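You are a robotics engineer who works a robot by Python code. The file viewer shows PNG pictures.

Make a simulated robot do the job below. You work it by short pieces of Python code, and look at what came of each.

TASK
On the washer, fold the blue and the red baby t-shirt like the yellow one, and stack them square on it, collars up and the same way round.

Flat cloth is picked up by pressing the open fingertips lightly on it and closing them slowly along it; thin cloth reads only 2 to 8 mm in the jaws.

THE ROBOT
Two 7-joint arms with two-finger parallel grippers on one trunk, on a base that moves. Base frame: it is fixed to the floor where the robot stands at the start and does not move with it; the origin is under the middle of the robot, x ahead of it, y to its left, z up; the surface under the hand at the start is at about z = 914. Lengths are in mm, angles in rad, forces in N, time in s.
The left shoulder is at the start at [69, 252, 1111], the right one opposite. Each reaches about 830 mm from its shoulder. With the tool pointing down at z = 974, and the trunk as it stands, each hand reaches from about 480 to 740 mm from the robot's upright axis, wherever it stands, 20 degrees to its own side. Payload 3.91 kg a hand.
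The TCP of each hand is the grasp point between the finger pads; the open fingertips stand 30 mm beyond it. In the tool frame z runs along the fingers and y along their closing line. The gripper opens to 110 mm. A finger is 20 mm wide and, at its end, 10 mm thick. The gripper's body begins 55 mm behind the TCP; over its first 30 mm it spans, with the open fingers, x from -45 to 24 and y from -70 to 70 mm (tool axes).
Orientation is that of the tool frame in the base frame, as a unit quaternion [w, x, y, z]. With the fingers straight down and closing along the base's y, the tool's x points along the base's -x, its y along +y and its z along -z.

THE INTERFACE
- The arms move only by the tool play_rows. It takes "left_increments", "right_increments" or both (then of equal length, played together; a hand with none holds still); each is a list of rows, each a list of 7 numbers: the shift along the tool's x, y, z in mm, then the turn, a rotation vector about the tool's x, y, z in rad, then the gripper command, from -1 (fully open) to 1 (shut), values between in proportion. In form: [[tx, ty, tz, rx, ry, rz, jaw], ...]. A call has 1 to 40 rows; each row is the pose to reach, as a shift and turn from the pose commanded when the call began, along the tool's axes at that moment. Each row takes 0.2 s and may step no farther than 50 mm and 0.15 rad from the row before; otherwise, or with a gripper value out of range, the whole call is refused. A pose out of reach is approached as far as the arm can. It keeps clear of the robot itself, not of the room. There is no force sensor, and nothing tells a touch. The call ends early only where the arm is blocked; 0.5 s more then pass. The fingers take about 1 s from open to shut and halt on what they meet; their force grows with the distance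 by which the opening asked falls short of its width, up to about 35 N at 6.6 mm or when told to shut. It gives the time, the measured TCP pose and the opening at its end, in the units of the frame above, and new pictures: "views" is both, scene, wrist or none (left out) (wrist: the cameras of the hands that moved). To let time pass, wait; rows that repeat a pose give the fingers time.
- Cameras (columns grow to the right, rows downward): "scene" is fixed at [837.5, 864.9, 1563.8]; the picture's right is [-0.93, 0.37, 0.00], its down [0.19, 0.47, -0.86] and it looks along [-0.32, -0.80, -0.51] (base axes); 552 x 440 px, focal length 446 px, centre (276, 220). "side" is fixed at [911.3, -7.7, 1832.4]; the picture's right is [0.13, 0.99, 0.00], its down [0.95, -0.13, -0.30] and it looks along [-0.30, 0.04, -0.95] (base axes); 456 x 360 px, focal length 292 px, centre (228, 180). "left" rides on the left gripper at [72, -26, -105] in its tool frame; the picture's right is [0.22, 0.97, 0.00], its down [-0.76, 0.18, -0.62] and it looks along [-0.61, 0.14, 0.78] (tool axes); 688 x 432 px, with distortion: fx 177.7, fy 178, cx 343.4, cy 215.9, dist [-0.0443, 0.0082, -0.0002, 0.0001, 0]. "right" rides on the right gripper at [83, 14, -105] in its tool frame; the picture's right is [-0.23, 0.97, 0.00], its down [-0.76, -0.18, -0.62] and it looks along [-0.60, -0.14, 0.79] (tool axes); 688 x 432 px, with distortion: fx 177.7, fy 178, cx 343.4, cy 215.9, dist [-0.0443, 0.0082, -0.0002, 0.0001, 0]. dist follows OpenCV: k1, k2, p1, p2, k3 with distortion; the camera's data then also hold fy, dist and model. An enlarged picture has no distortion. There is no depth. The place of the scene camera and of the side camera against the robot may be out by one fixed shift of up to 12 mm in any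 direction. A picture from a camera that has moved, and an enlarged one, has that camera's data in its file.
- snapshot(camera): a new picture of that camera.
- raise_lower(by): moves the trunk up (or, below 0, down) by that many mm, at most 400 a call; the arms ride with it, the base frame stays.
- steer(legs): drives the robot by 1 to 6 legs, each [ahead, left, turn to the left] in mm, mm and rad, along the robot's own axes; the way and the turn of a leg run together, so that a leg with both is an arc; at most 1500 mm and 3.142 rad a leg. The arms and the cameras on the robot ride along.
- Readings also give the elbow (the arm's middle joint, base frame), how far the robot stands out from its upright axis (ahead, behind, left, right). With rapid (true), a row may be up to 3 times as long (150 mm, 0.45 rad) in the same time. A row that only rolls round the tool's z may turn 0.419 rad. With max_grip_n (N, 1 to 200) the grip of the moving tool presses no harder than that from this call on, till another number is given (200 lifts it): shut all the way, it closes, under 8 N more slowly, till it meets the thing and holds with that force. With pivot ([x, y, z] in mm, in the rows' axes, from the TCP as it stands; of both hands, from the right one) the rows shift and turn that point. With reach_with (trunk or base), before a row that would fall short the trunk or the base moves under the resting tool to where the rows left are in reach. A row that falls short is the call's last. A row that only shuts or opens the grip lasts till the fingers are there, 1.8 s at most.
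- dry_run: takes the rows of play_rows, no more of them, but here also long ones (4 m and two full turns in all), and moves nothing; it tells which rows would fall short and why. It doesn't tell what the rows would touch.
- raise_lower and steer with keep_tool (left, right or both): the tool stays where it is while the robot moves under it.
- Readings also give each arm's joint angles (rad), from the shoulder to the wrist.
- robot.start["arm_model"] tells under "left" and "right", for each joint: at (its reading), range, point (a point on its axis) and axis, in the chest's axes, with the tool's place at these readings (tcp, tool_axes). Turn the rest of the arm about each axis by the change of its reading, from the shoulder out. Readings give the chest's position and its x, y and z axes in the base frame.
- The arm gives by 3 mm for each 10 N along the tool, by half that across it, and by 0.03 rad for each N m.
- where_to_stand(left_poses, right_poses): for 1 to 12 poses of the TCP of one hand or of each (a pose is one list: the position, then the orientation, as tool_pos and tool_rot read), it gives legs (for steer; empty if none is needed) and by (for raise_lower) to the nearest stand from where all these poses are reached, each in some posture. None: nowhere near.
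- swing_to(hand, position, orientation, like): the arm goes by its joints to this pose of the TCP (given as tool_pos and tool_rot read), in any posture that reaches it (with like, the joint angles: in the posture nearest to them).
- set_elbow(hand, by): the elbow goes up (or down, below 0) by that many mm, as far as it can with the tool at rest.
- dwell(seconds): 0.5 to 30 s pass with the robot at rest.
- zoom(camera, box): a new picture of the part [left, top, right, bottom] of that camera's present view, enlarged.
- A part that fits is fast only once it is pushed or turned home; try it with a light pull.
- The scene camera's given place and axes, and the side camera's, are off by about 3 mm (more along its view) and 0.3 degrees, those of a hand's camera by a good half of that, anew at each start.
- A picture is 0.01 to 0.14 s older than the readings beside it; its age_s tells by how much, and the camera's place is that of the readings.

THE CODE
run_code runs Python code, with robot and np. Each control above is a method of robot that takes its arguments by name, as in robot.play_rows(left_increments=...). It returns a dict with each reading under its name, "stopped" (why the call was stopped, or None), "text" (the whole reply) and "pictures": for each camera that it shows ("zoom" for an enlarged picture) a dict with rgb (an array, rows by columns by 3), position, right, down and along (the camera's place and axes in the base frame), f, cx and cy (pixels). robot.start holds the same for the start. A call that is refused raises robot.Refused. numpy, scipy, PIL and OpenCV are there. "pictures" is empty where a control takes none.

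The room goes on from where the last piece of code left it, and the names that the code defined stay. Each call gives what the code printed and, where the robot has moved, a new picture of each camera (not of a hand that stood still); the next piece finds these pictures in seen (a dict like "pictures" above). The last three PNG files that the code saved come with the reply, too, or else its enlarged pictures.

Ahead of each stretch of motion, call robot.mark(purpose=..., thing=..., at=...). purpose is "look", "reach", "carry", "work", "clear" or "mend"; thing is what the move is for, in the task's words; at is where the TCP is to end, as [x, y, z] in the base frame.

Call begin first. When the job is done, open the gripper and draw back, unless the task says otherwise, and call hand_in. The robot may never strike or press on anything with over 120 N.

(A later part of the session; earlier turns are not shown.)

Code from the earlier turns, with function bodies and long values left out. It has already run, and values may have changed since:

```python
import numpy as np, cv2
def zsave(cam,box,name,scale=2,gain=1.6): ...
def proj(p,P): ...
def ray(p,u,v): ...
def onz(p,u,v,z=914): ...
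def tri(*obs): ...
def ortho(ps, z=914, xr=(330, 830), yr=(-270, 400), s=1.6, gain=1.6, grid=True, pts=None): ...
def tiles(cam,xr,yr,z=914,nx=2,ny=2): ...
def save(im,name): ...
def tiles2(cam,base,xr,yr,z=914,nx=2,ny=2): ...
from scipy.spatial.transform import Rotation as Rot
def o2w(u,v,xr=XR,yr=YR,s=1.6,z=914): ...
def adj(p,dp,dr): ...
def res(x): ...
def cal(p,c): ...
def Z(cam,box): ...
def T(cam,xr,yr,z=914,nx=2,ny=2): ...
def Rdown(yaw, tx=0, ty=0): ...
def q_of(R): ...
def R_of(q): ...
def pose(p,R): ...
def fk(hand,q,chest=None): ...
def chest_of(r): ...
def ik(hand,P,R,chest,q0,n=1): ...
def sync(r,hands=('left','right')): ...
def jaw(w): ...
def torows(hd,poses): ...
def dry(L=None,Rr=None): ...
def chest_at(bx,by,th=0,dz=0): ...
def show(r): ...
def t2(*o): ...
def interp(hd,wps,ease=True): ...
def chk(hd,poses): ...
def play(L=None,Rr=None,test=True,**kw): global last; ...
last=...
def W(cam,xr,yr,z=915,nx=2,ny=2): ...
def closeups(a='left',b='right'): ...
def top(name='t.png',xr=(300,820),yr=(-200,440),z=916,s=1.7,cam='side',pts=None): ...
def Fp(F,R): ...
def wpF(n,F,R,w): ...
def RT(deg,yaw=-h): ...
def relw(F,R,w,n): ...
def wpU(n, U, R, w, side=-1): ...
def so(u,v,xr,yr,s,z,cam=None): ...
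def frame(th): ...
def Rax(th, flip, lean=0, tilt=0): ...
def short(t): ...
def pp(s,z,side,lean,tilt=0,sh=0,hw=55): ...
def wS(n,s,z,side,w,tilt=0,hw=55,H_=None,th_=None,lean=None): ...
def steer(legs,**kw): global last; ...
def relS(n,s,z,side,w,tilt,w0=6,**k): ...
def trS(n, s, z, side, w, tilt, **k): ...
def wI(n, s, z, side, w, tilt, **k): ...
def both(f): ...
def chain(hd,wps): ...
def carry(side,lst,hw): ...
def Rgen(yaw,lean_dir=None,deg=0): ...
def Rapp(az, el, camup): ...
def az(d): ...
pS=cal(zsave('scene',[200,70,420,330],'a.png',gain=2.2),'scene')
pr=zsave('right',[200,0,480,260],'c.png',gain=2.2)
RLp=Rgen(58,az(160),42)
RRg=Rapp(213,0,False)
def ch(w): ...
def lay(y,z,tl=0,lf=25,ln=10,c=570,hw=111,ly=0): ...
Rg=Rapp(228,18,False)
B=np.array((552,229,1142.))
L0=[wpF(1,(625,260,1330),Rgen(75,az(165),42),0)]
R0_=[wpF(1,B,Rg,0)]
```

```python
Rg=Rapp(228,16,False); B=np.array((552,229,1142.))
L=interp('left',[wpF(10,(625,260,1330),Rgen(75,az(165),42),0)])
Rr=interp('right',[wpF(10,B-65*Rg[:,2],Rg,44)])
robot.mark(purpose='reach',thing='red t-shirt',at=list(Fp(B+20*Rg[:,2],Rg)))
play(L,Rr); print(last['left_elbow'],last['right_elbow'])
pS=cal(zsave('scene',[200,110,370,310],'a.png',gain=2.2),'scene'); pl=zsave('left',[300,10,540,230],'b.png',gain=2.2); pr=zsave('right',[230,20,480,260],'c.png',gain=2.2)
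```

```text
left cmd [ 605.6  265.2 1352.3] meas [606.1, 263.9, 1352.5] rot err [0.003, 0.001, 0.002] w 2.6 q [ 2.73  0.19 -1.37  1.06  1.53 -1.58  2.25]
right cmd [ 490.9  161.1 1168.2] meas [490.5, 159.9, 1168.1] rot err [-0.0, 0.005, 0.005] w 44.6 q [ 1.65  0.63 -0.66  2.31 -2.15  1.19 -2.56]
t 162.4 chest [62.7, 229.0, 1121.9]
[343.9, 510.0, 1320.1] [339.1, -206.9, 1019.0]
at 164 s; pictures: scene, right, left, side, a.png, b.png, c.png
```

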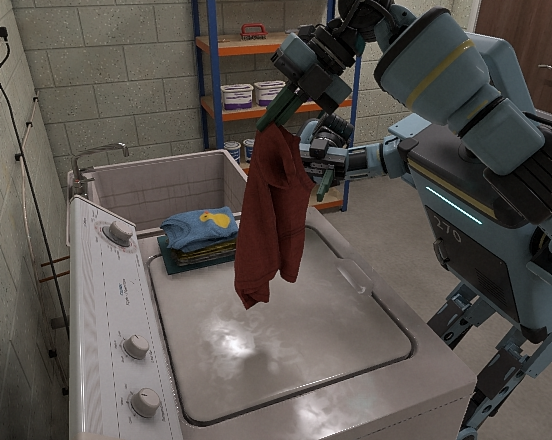

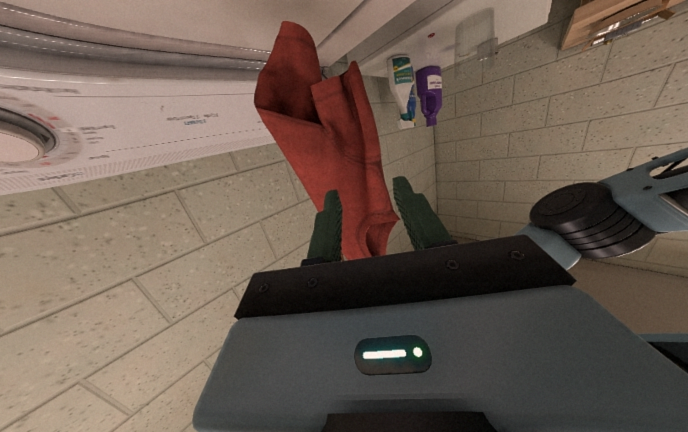

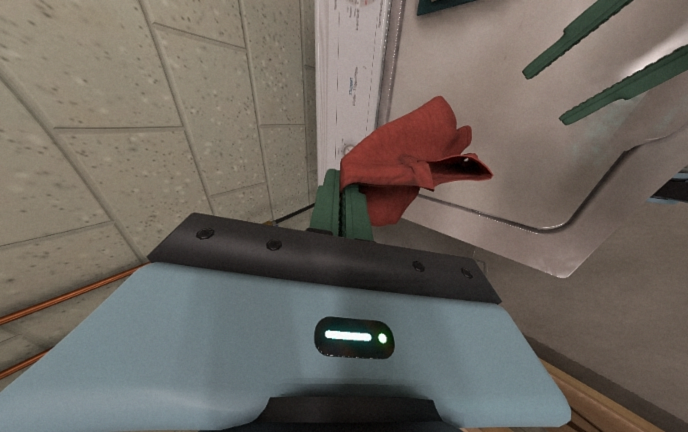

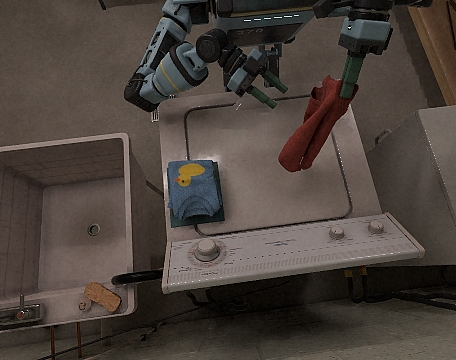

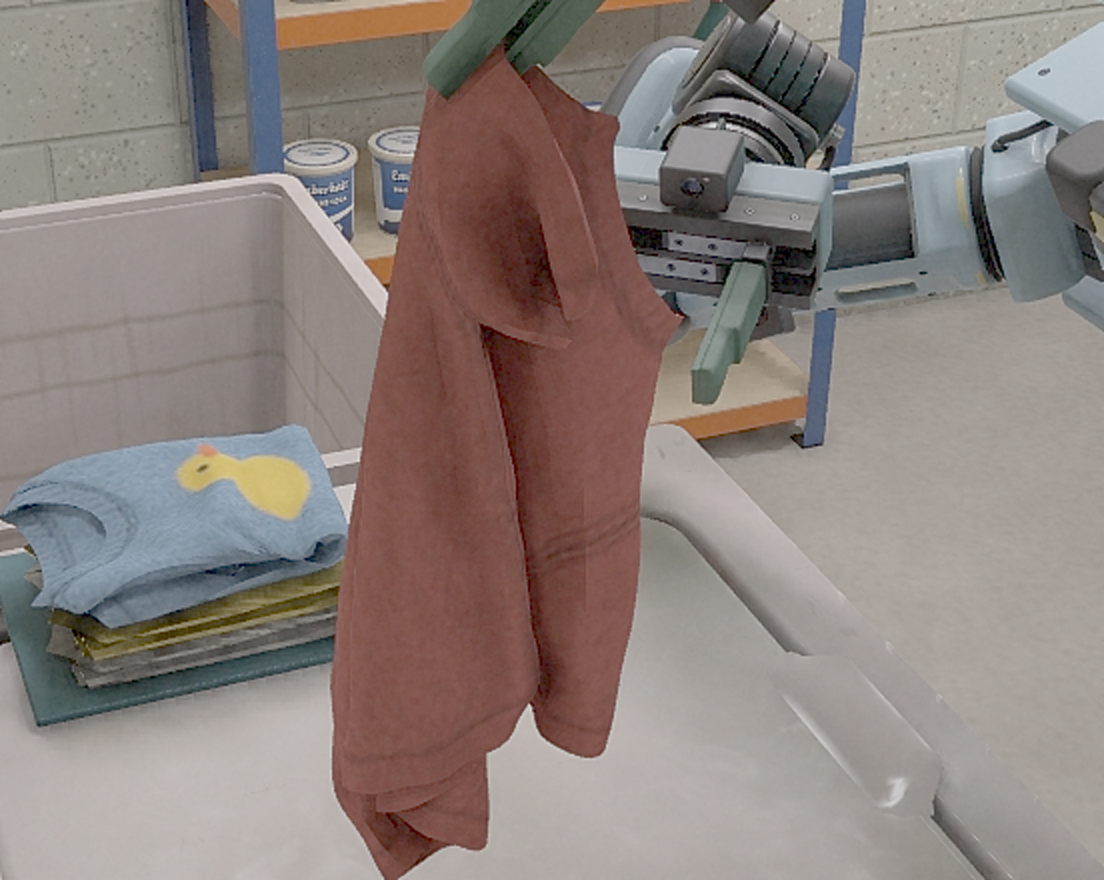

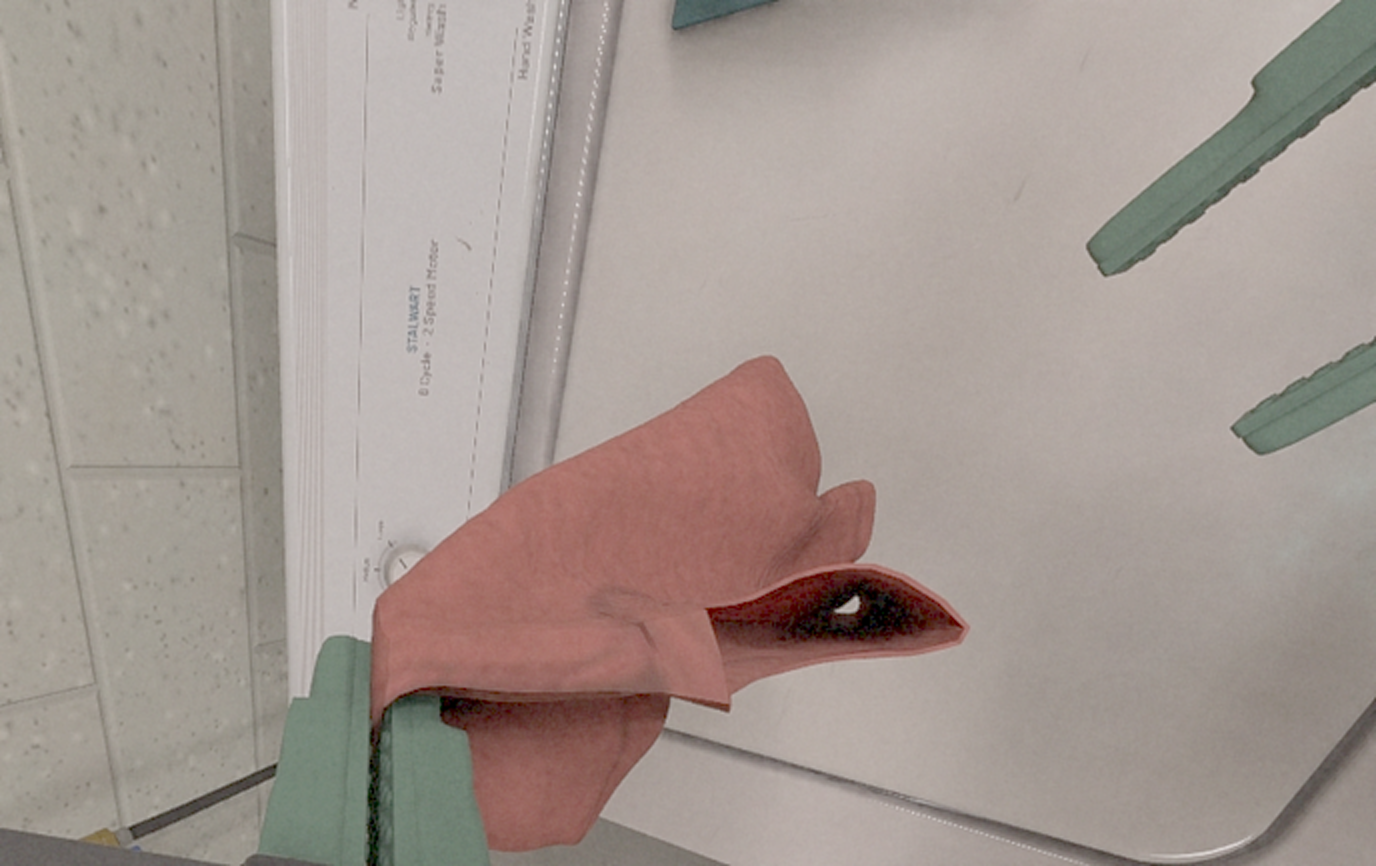

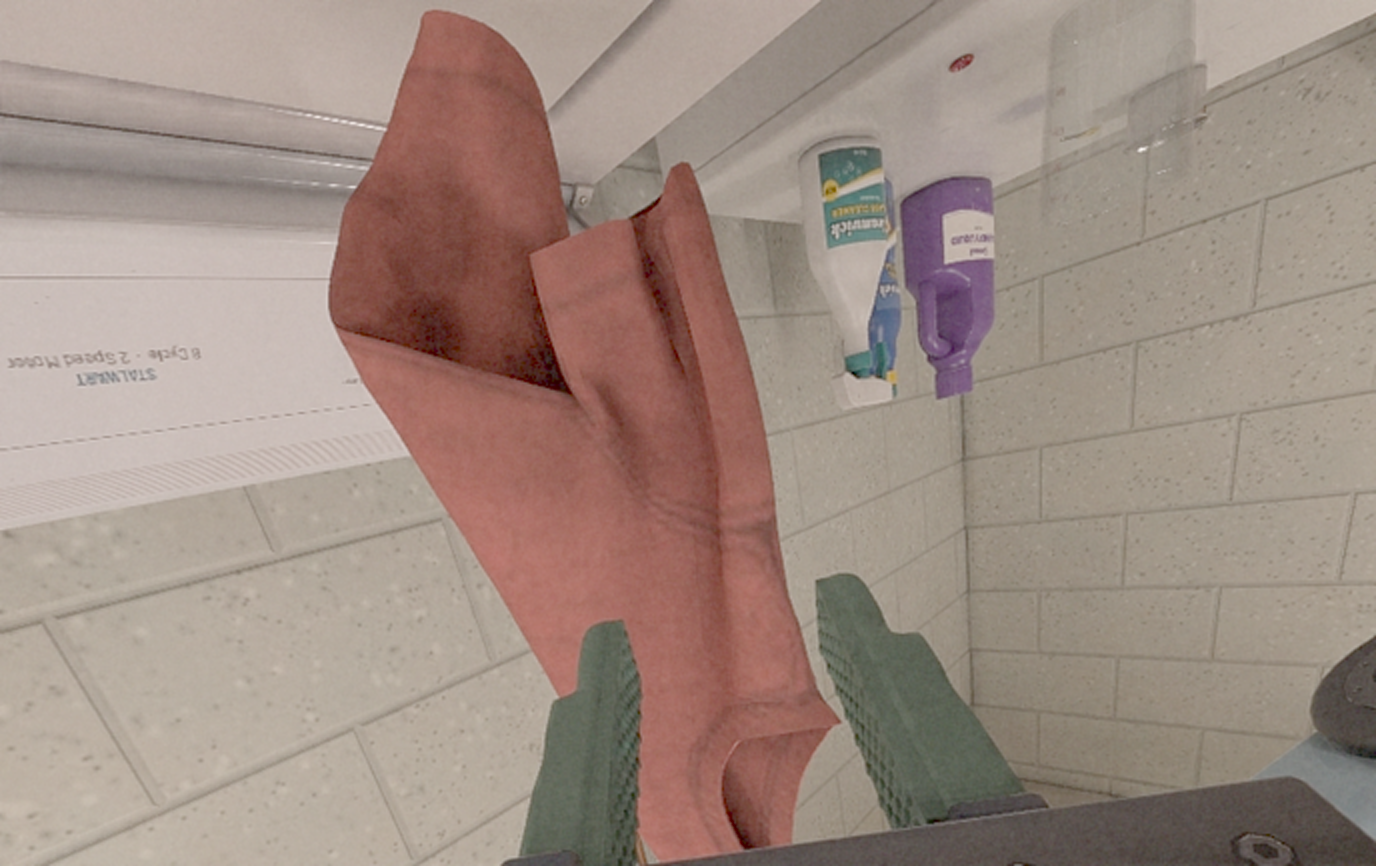

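```python
print('tipB RL',t2((pl,965,630),(pr,838,722)),'LS',t2((pl,965,630),(pS,682,318)),'RS',t2((pr,838,722),(pS,682,318)))
print('shB RS',t2((pr,775,520),(pS,640,513)))
print('neck',t2((pl,850,566),(pr,735,742)))
print('cuff top',t2((pr,683,163),(pS,603,756)))
d=ray(pr,775/2,520/2)
for t in (190,200,210,220,230,240): 
    X=pr['position']+d*t; print(t,X.round(1),proj(pl,X)*2,proj(pS,X)*2)
```

```text
tipB RL (array([ 527.4,  247.3, 1219.3]), [1.9, 1.9]) LS (array([ 526.5,  246.4, 1226.6]), [2.9, 2.9]) RS (array([ 514. ,  229. , 1212.8]), [3.5, 3.5])
shB RS (array([ 541. ,  250.3, 1144.2]), [1.0, 1.0])
neck (array([ 559.2,  232.2, 1225.4]), [3.1, 3.1])
cuff top (array([ 560.7,  259.6, 1033. ]), [3.0, 3.0])
190 [ 520.4  220.1 1140.3] [1056.98  505.65] [651.55 475.4 ]
200 [ 526.2  228.2 1141.5] [1018.54  532.48] [647.23 484.72]
210 [ 532.1  236.2 1142.6] [982.42 557.69] [642.82 494.25]
220 [ 537.9  244.3 1143.8] [948.4  581.43] [638.31 503.99]
230 [ 543.7  252.3 1144.9] [916.32 603.83] [633.7  513.94]
240 [ 549.5  260.4 1146.1] [886.01 624.99] [628.99 524.13]
at 164 s; pictures: none, as the robot has not moved
```

```python
Rg=Rapp(224,16,False); Fg=np.array([560,263,1134.])
Rr=interp('right',[wpF(4,Fg-45*Rg[:,2],Rg,44),wpF(4,Fg,Rg,44)])
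play(Rr=Rr); print(last['right_elbow']); closeups(); zsave('scene',[250,150,350,260],'a.png',gain=2.2);
```

```text
right cmd [ 539.3  243.  1142.3] meas [538.9, 242.0, 1142.3] rot err [-0.003, 0.002, -0.002] w 44.6 q [ 1.68  0.37 -0.85  2.11 -2.46  1.21 -2.49]
t 166.3 chest [63.0, 229.0, 1121.0]
[377.0, -128.2, 1006.9]
at 166 s; pictures: scene, right, side, w.png, a.png
```

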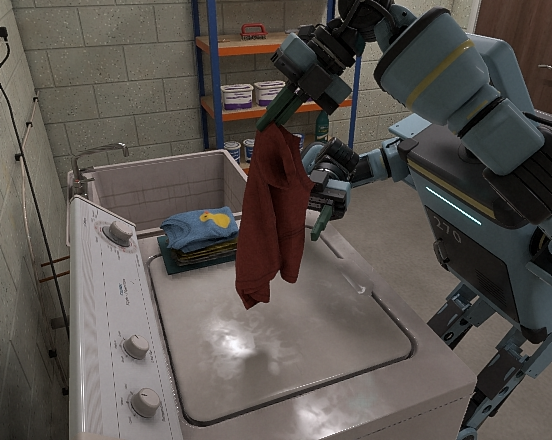

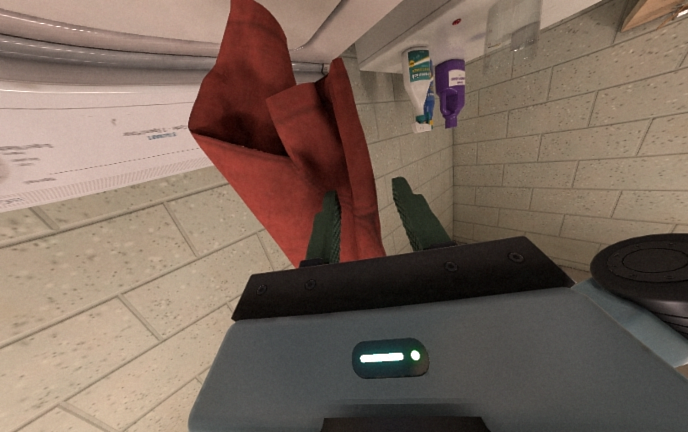

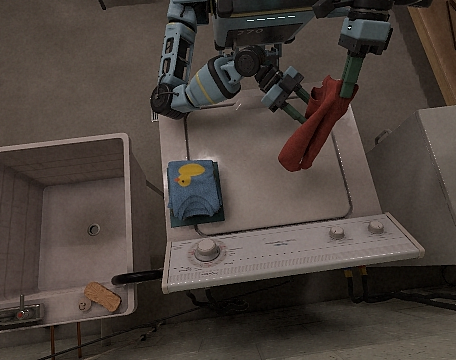

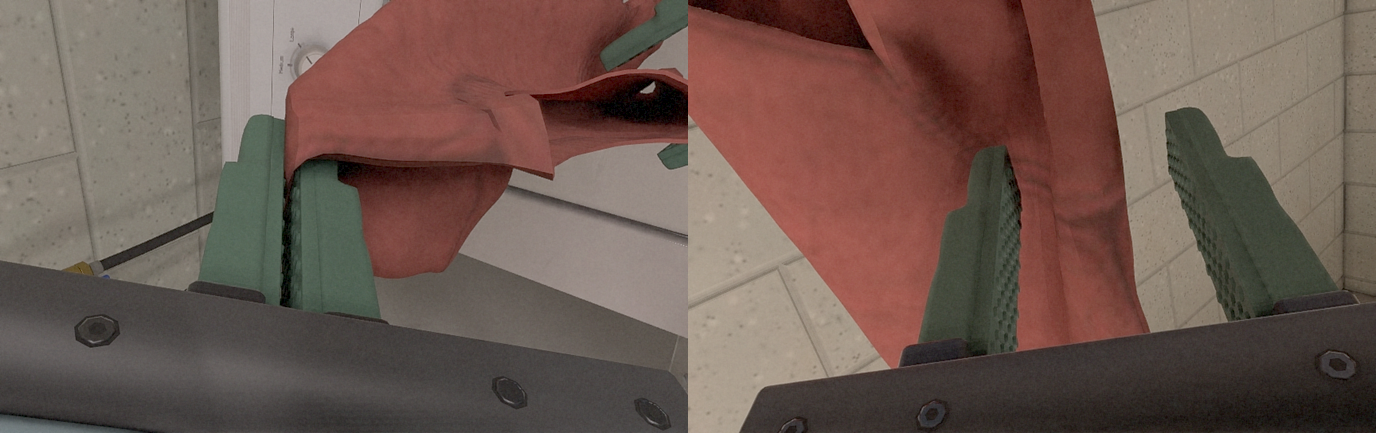

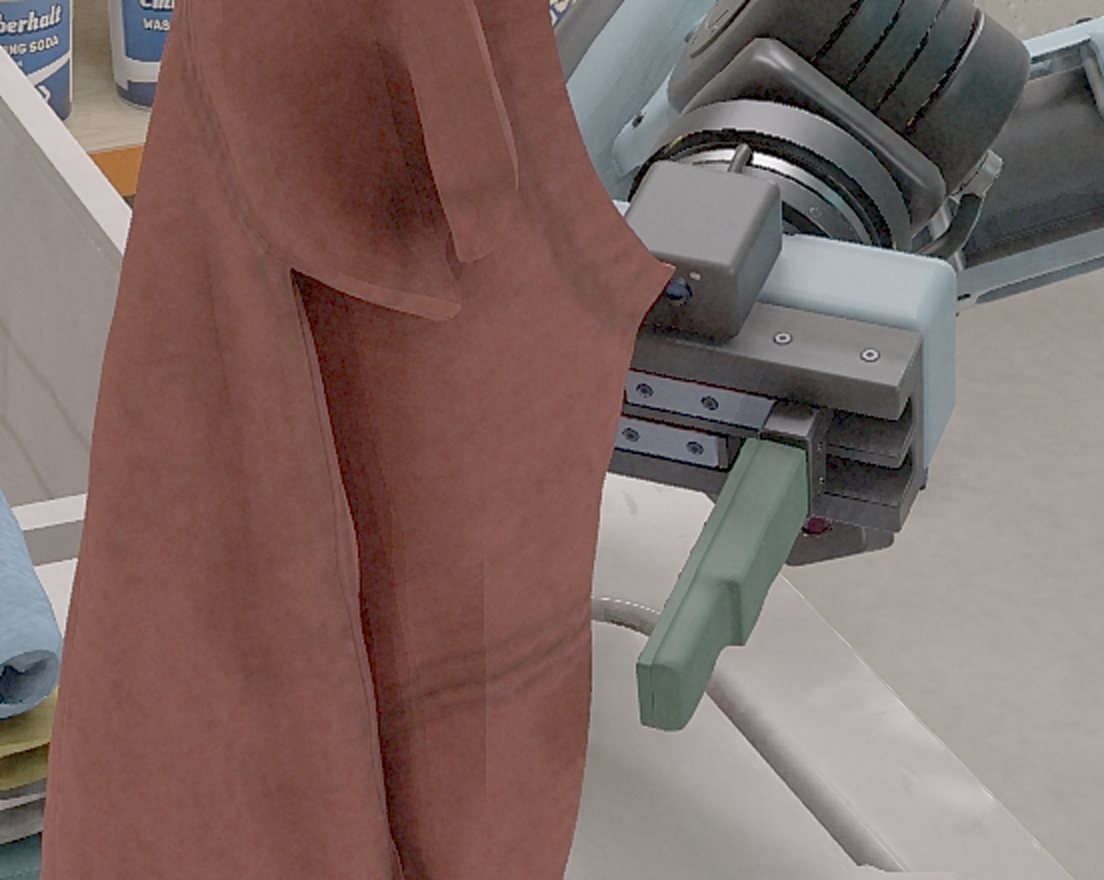

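```python
robot.mark(purpose='work',thing='red t-shirt',at=[450,230,1270])
play(Rr=interp('right',[(1,None,None,0)]))
def Rlay(tl,lean): return Rot.from_rotvec([np.radians(tl),0,0]).as_matrix()@Rgen(0,(-1,0),lean)
L=interp('left',[wpF(7,(660,265,1300),Rgen(40,az(172),38),0),wpF(8,(676,270,1255),Rlay(15,33),0)])
Rr=interp('right',[wpF(7,(497,250,1180),Rapp(210,40,False),0),wpF(8,(464,270,1255),Rlay(22,12),0)])
print(chk('left',L),chk('right',Rr),[round(float(np.linalg.norm(a[0]+30*a[1][:,2]-b[0]-30*b[1][:,2]))) for a,b in zip(L,Rr)])
print(dry(L,Rr)['text'])
```

```text
right cmd [ 539.3  243.  1142.3] meas [538.9, 242.1, 1142.3] rot err [-0.002, -0.0, -0.002] w 2.6 q [ 1.68  0.37 -0.85  2.11 -2.46  1.21 -2.49]
t 167.0 chest [63.1, 229.0, 1121.0]
(np.float64(8.8), 0.116) (np.float64(16.1), 0.105) [206, 204, 202, 201, 201, 203, 203, 201, 199, 198, 199, 202, 205, 209, 212]
left hand would fall short: row 14 (row 14: the arm would meet the other arm; short by 2.0 mm and 0.07 rad; another posture of the arm reaches the last pose; with reach_with the robot looks for a place from which the rows are in reach)
right hand would fall short: row 13, 14 (row 13: the arm would meet the other arm; short by 5.0 mm and 0.052 rad; another posture of the arm reaches the last pose; with reach_with the robot looks for a place from which the rows are in reach)
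at 167 s; pictures: scene, right, side
```

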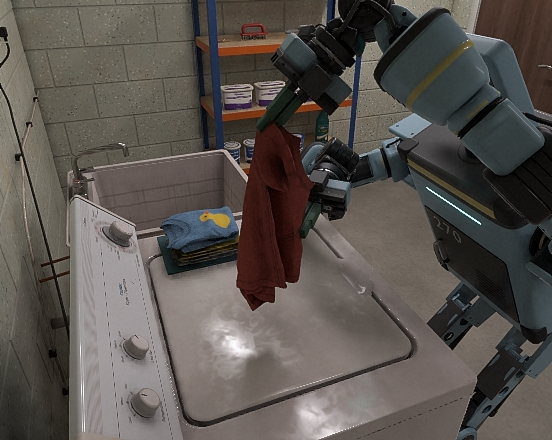

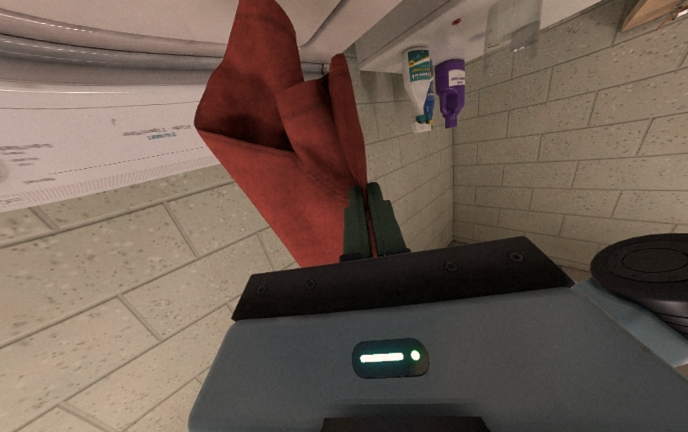

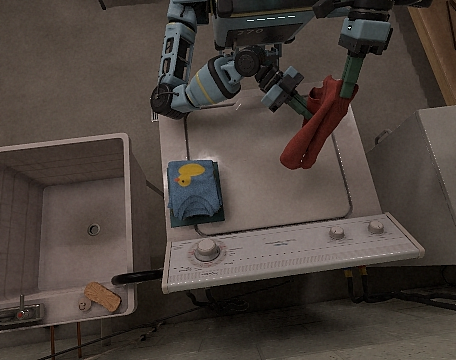

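```python
def layw(side,n,y,z,tl,lean,c=570,hw=108): return wpF(n,(c+side*hw,y,z),Rlay(tl,lean),0)
L=interp('left',[wpF(7,(660,275,1300),Rgen(40,az(172),38),0),layw(1,8,330,1250,3,33,hw=106)])
Rr=interp('right',[wpF(7,(497,260,1180),Rapp(210,40,False),0),layw(-1,8,330,1250,30,18,hw=106)])
print(chk('left',L),chk('right',Rr),dry(L,Rr)['text'])
def test(seq,sh=0):
    a=L[::3]+[L[-1]]+ch([layw(1,1,y+s*sh,z,tl,ll) for y,z,tl,ll,tr,lr,s in seq]); b=Rr[::3]+[Rr[-1]]+ch([layw(-1,1,y+s*sh,z,tr,lr) for y,z,tl,ll,tr,lr,s in seq])
    print(short(dry(a,b)['text']))
seq=[(410,1228,8,33,35,18,0),(385,1190,8,32,32,16,0),(320,1130,5,28,22,12,0),(255,1080,0,26,15,10,0),(255,1080,0,26,15,10,0),(140,1020,5,22,15,6,1),(110,965,8,18,15,3,1),(93,928,10,15,15,0,1)]
for sh in (70,85,100): test(seq,sh)
```

```text
(np.float64(12.3), 0.096) (np.float64(17.6), 0.104) every row is in reach
left hand would fall short: row 14 (row 14: the arm would meet the robot's body; short by 41.0 mm
left hand would fall short: row 14 (row 14: the arm would meet the robot's body; short by 19.0 mm
OK
at 170 s; pictures: scene, side
```

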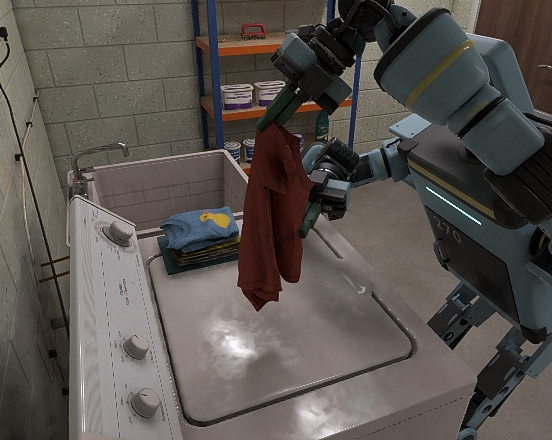

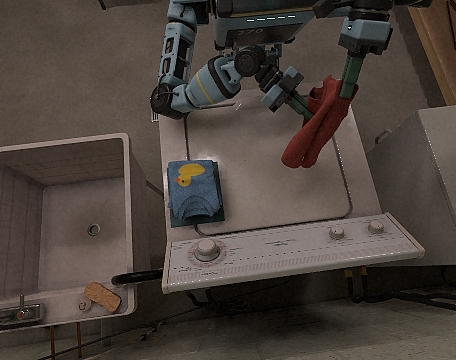

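```python
L=interp('left',[wpF(7,(660,275,1300),Rgen(40,az(172),38),0),layw(1,8,335,1255,3,33,hw=106),layw(1,5,400,1240,8,33,hw=107)])
Rr=interp('right',[wpF(7,(497,260,1180),Rapp(210,40,False),0),layw(-1,8,335,1255,30,18,hw=106),layw(-1,5,400,1240,35,18,hw=107)])
play(L,Rr); print(last['left_elbow'],last['right_elbow'])
pS=cal(zsave('scene',[180,110,460,400],'a.png',gain=2.2),'scene'); pSi=cal(zsave('side',[280,10,456,200],'b.png',gain=2.2),'side')
```

```text
left cmd [ 660.7  396.5 1264.9] meas [660.7, 395.6, 1265.8] rot err [-0.004, 0.001, 0.001] w 2.6 q [ 2.65  0.35 -1.55  1.1   1.47 -1.67  0.68]
right cmd [ 453.7  383.6 1263.4] meas [454.3, 381.9, 1263.3] rot err [-0.0, 0.0, 0.0] w 2.6 q [ 2.4  -0.09 -0.97  1.39 -1.66  1.58 -1.51]
t 174.3 chest [63.1, 229.1, 1121.8]
[355.9, 564.1, 1287.2] [385.1, 26.9, 1232.0]
at 175 s; pictures: scene, right, left, side, a.png, b.png
```

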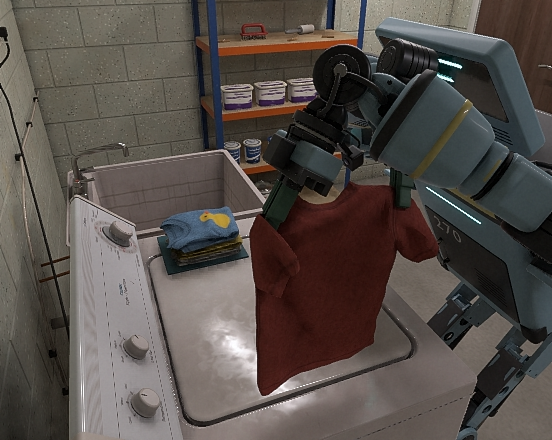

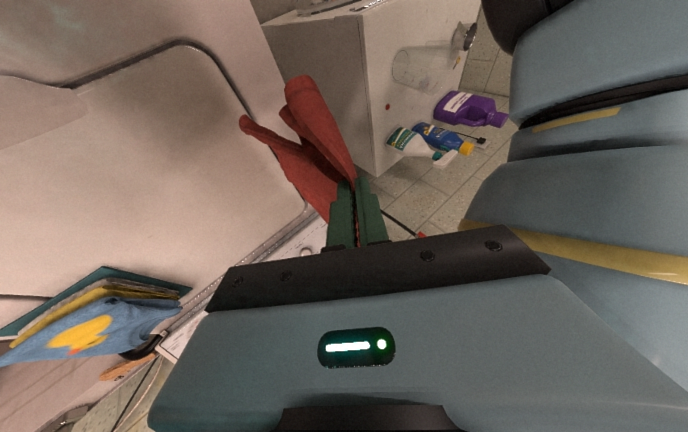

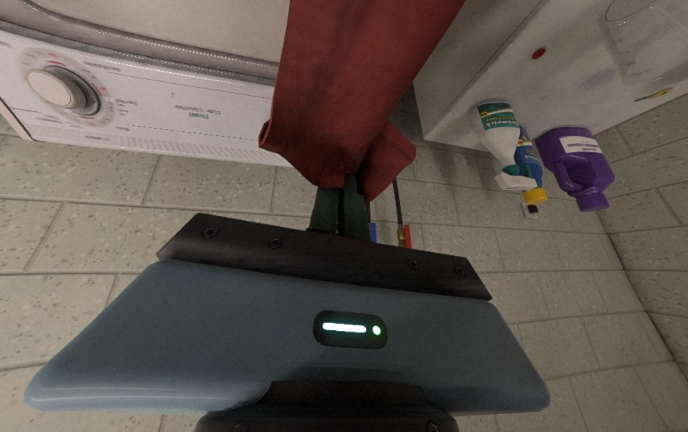

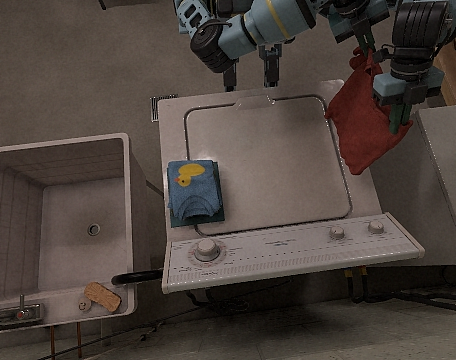

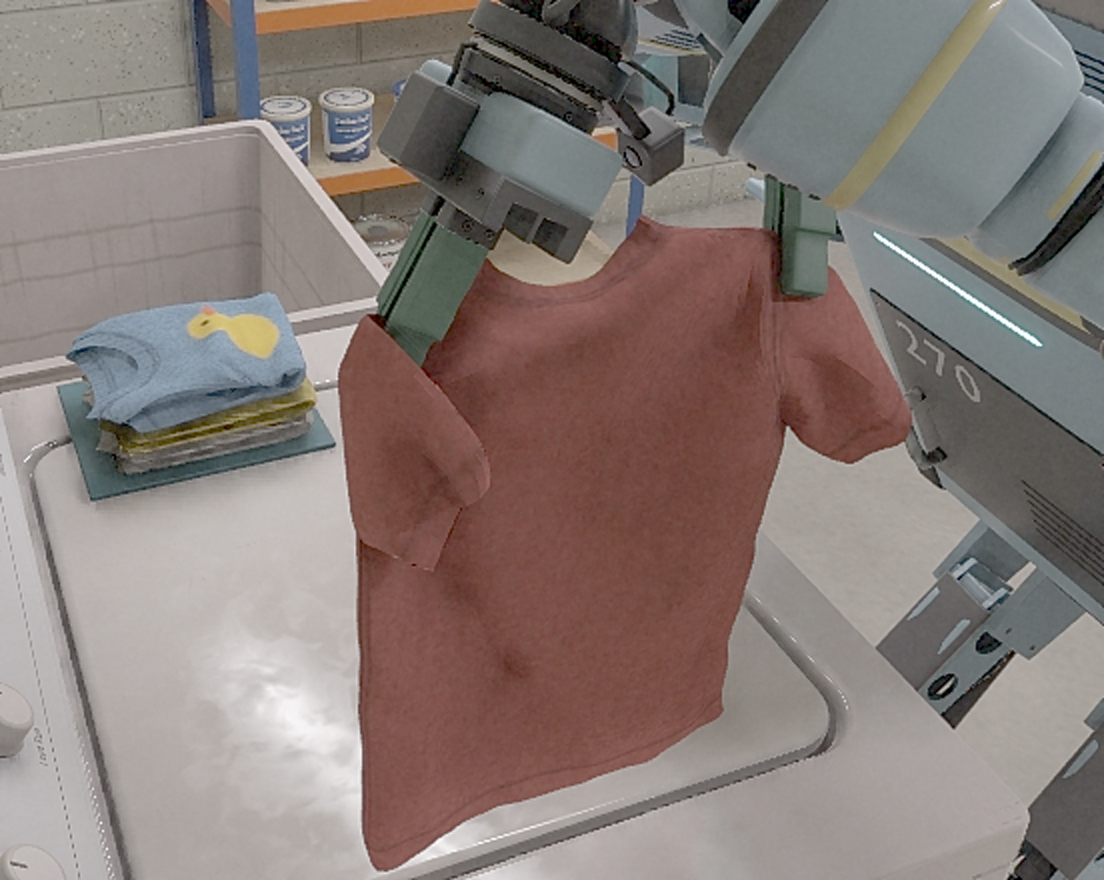

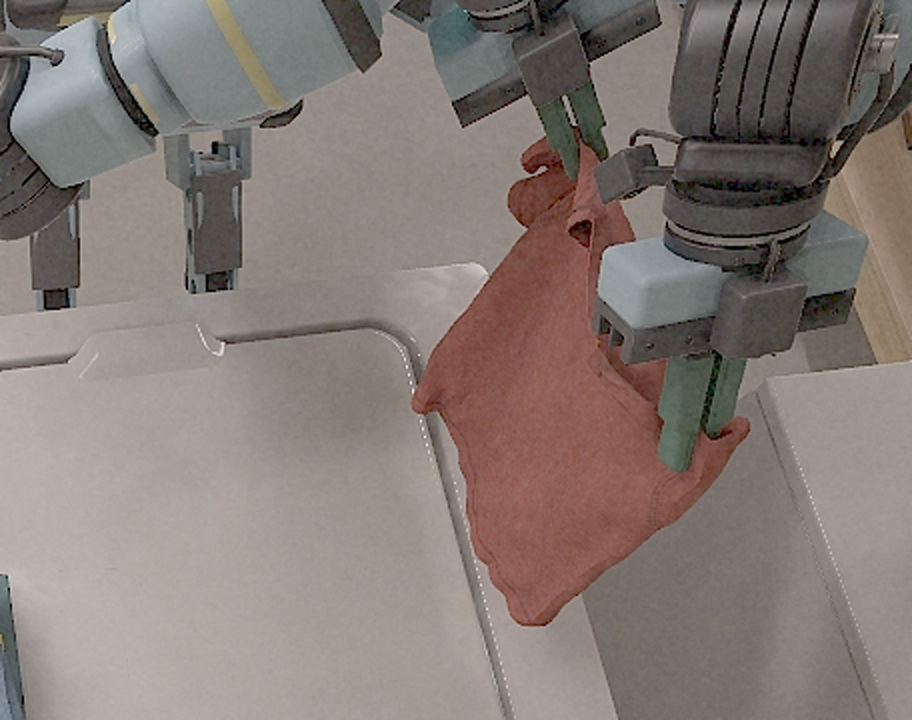

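```python
print('hem near',t2((pS,721,712),(pSi,417,405)))
print('hem far',t2((pS,385,868),(pSi,535,622)))
print('tipB',t2((pS,641,217),(pSi,575,215)))
print('hem mid',[onz(pS,560/2,790/2,z).round() for z in (930,940,950)])
```

```text
hem near (array([456.2, 382.2, 941.7]), [5.9, 5.9])
hem far (array([682.5, 422.7, 959.9]), [0.4, 0.4])
tipB (array([ 521.9,  354.4, 1276.1]), [0.3, 0.3])
hem mid [array([562., 389., 930.]), array([566., 396., 940.]), array([571., 404., 950.])]
at 175 s; pictures: none, as the robot has not moved
```

```python
def layb(seq,hw=109,c=570):
    return (interp('left',[layw(1,n,y,z,tl,ll,c=c,hw=hw) for n,y,z,tl,ll,tr,lr in seq]),interp('right',[layw(-1,n,y,z,tr,lr,c=c,hw=hw) for n,y,z,tl,ll,tr,lr in seq]))
L,Rr=layb([(3,392,1200,8,32,33,17),(3,358,1163,7,30,28,14),(3,308,1118,4,28,22,12),(4,255,1070,0,26,15,10)])
robot.mark(purpose='carry',thing='red t-shirt',at=[461,85,958])
play(L,Rr)
steer([[0,-100,0.0]])
zsave('scene',[150,150,430,420],'a.png',gain=2.0); top(z=916,xr=(330,820),yr=(-20,490),s=2)
```

```text
left cmd [ 665.8  255.  1097. ] meas [665.1, 252.9, 1097.5] rot err [-0.0, 0.002, 0.0] w 2.6 q [ 2.39  0.15 -1.58  1.15  1.45 -1.49  1.02]
right cmd [ 455.8  247.4 1098.5] meas [455.5, 246.3, 1098.2] rot err [-0.0, 0.001, -0.001] w 2.6 q [ 2.14  0.24 -1.13  1.81 -1.57  1.74 -1.56]
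t 178.1 chest [63.1, 229.1, 1121.3]
steer None [11.1, 131.8, -0.015] [61.5, 131.8, 1121.2] [664.3, 155.4, 1097.7] [454.0, 148.8, 1098.4] 2.6 2.6
at 181 s; pictures: scene, right, left, side, a.png, t.png
```

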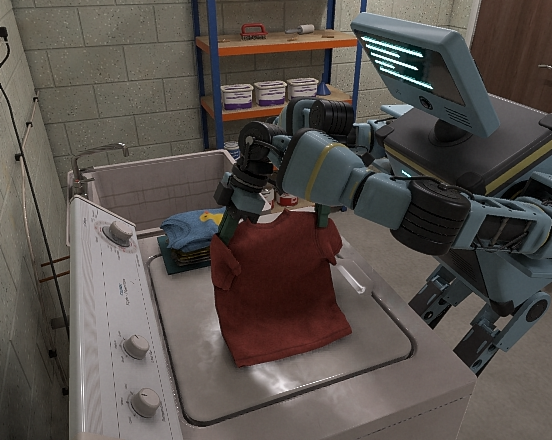

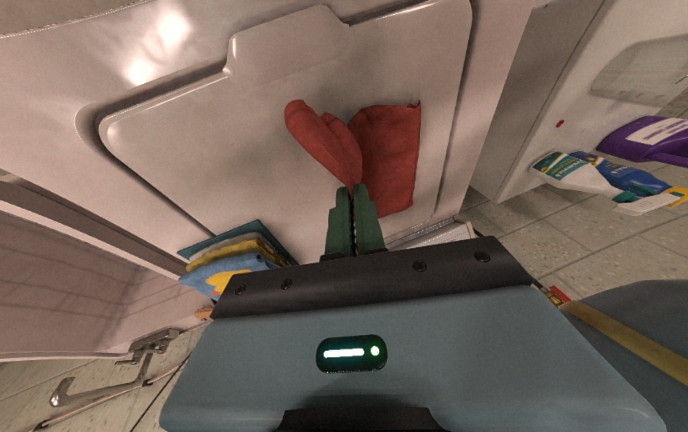

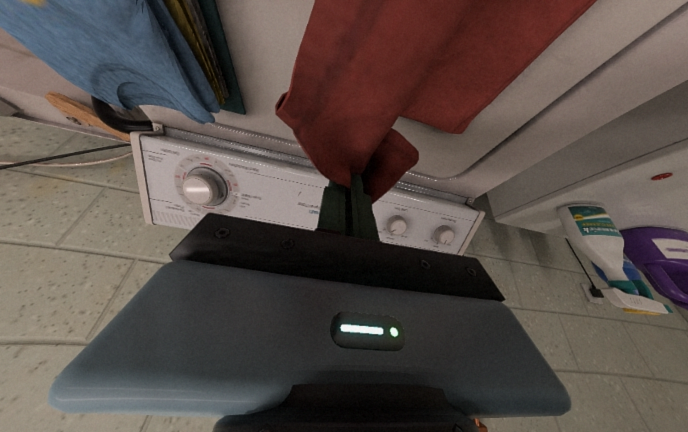

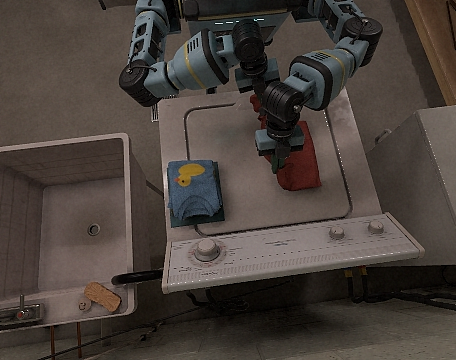

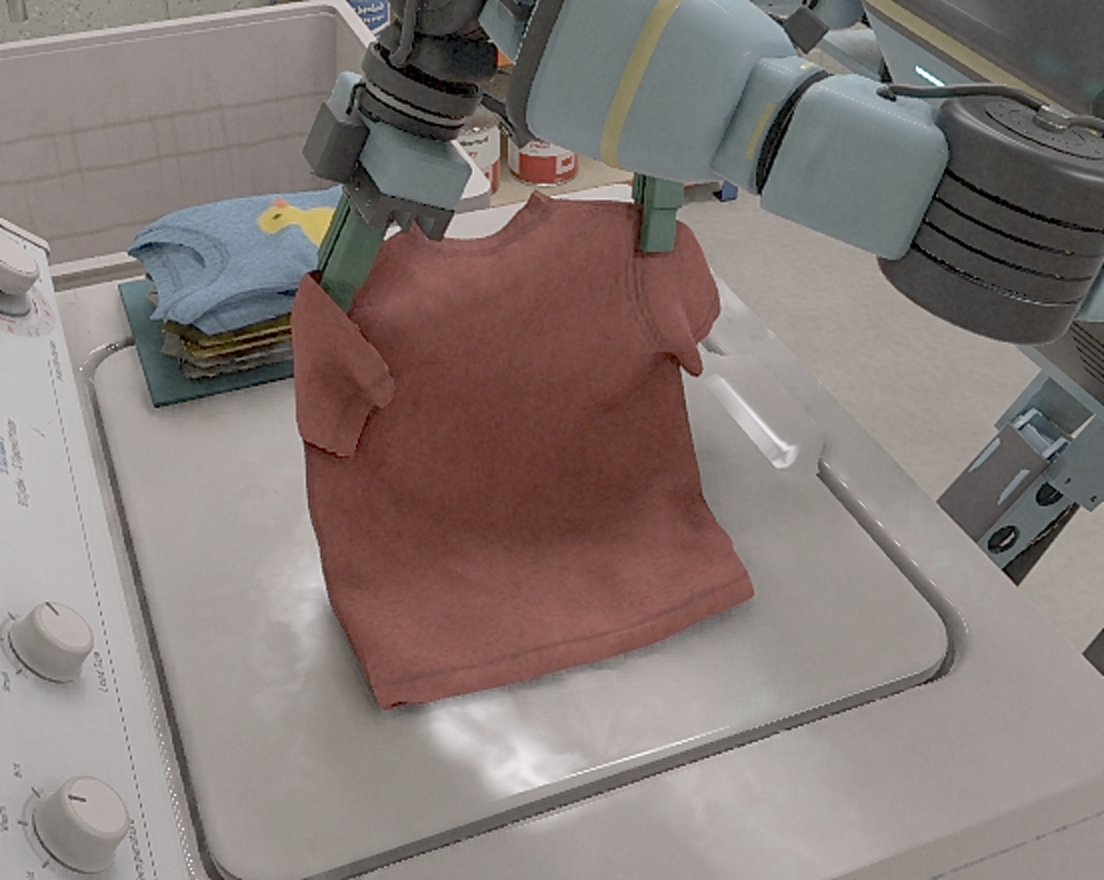

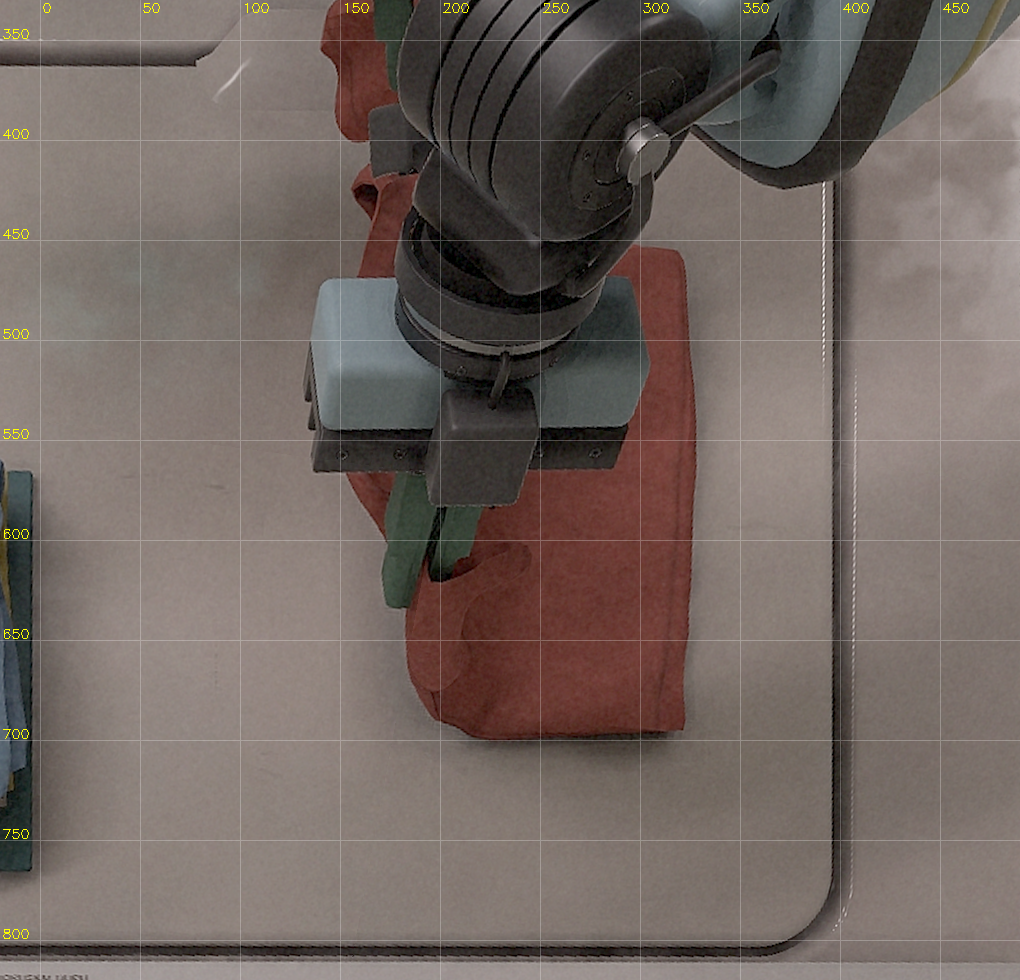

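```python
seq=[(4,215,1150,3,28,22,12),(4,310,1212,8,32,35,16),(3,378,1218,10,33,42,17),(2,372,1192,10,32,42,16),(3,328,1150,8,30,33,14),(3,272,1098,5,27,24,10),(3,212,1042,2,23,17,5),(3,158,990,2,18,13,0)]
L,Rr=layb(seq,hw=110)
print(chk('left',L),chk('right',Rr),dry(L,Rr)['text'])
L2=L+ch([layw(1,1,120,955,5,13,hw=110),layw(1,1,96,930,8,10,hw=110)]); R2=Rr+ch([layw(-1,1,120,955,12,-5,hw=110),layw(-1,1,96,930,12,-8,hw=110)])
print(dry(L2,R2)['text'])
```

```text
(np.float64(32.1), 0.029) (np.float64(31.6), 0.059) every row is in reach
left hand would fall short: row 27 (row 27: the arm would meet the robot's body; short by 12.0 mm and 0.017 rad; no clear posture reaches the last pose from here; it does with the base 71.0 mm ahead and -71.0 to the left; it does with the tool turned by [-0.175, -0.175, -0.052] rad about the base axes; with reach_with the robot looks for a place from which the rows are in reach)
at 182 s; pictures: scene, side
```

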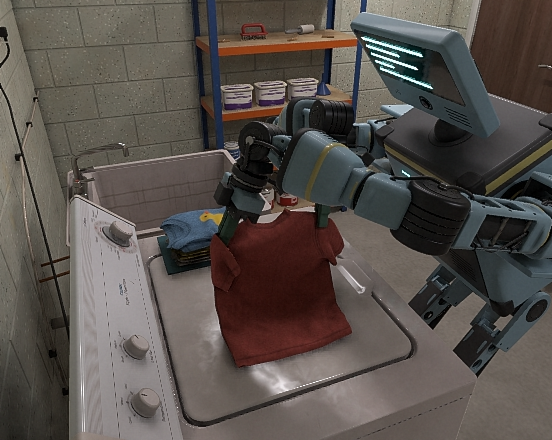

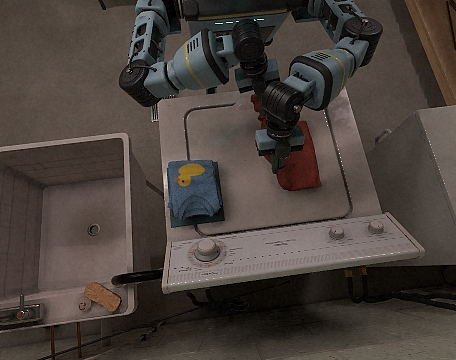

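```python
robot.mark(purpose='mend',thing='red t-shirt',at=[462,90,958])
play(L[:16],Rr[:16])
zsave('scene',[170,150,450,420],'a.png',gain=2.0); top(z=916,xr=(330,820),yr=(-20,490),s=2,cam='scene')
```

```text
left cmd [ 665.   324.4 1175.7] meas [664.0, 324.9, 1176.0] rot err [-0.002, 0.001, -0.002] w 2.6 q [ 2.52  0.5  -1.59  1.32  1.44 -1.59  0.77]
right cmd [ 452.7  312.1 1174.4] meas [452.4, 312.9, 1174.0] rot err [0.0, 0.002, -0.002] w 2.6 q [ 2.42 -0.05 -1.29  1.46 -1.51  1.3  -1.48]
t 185.9 chest [61.4, 132.2, 1121.3]
at 187 s; pictures: scene, right, left, side, a.png, t.png
```

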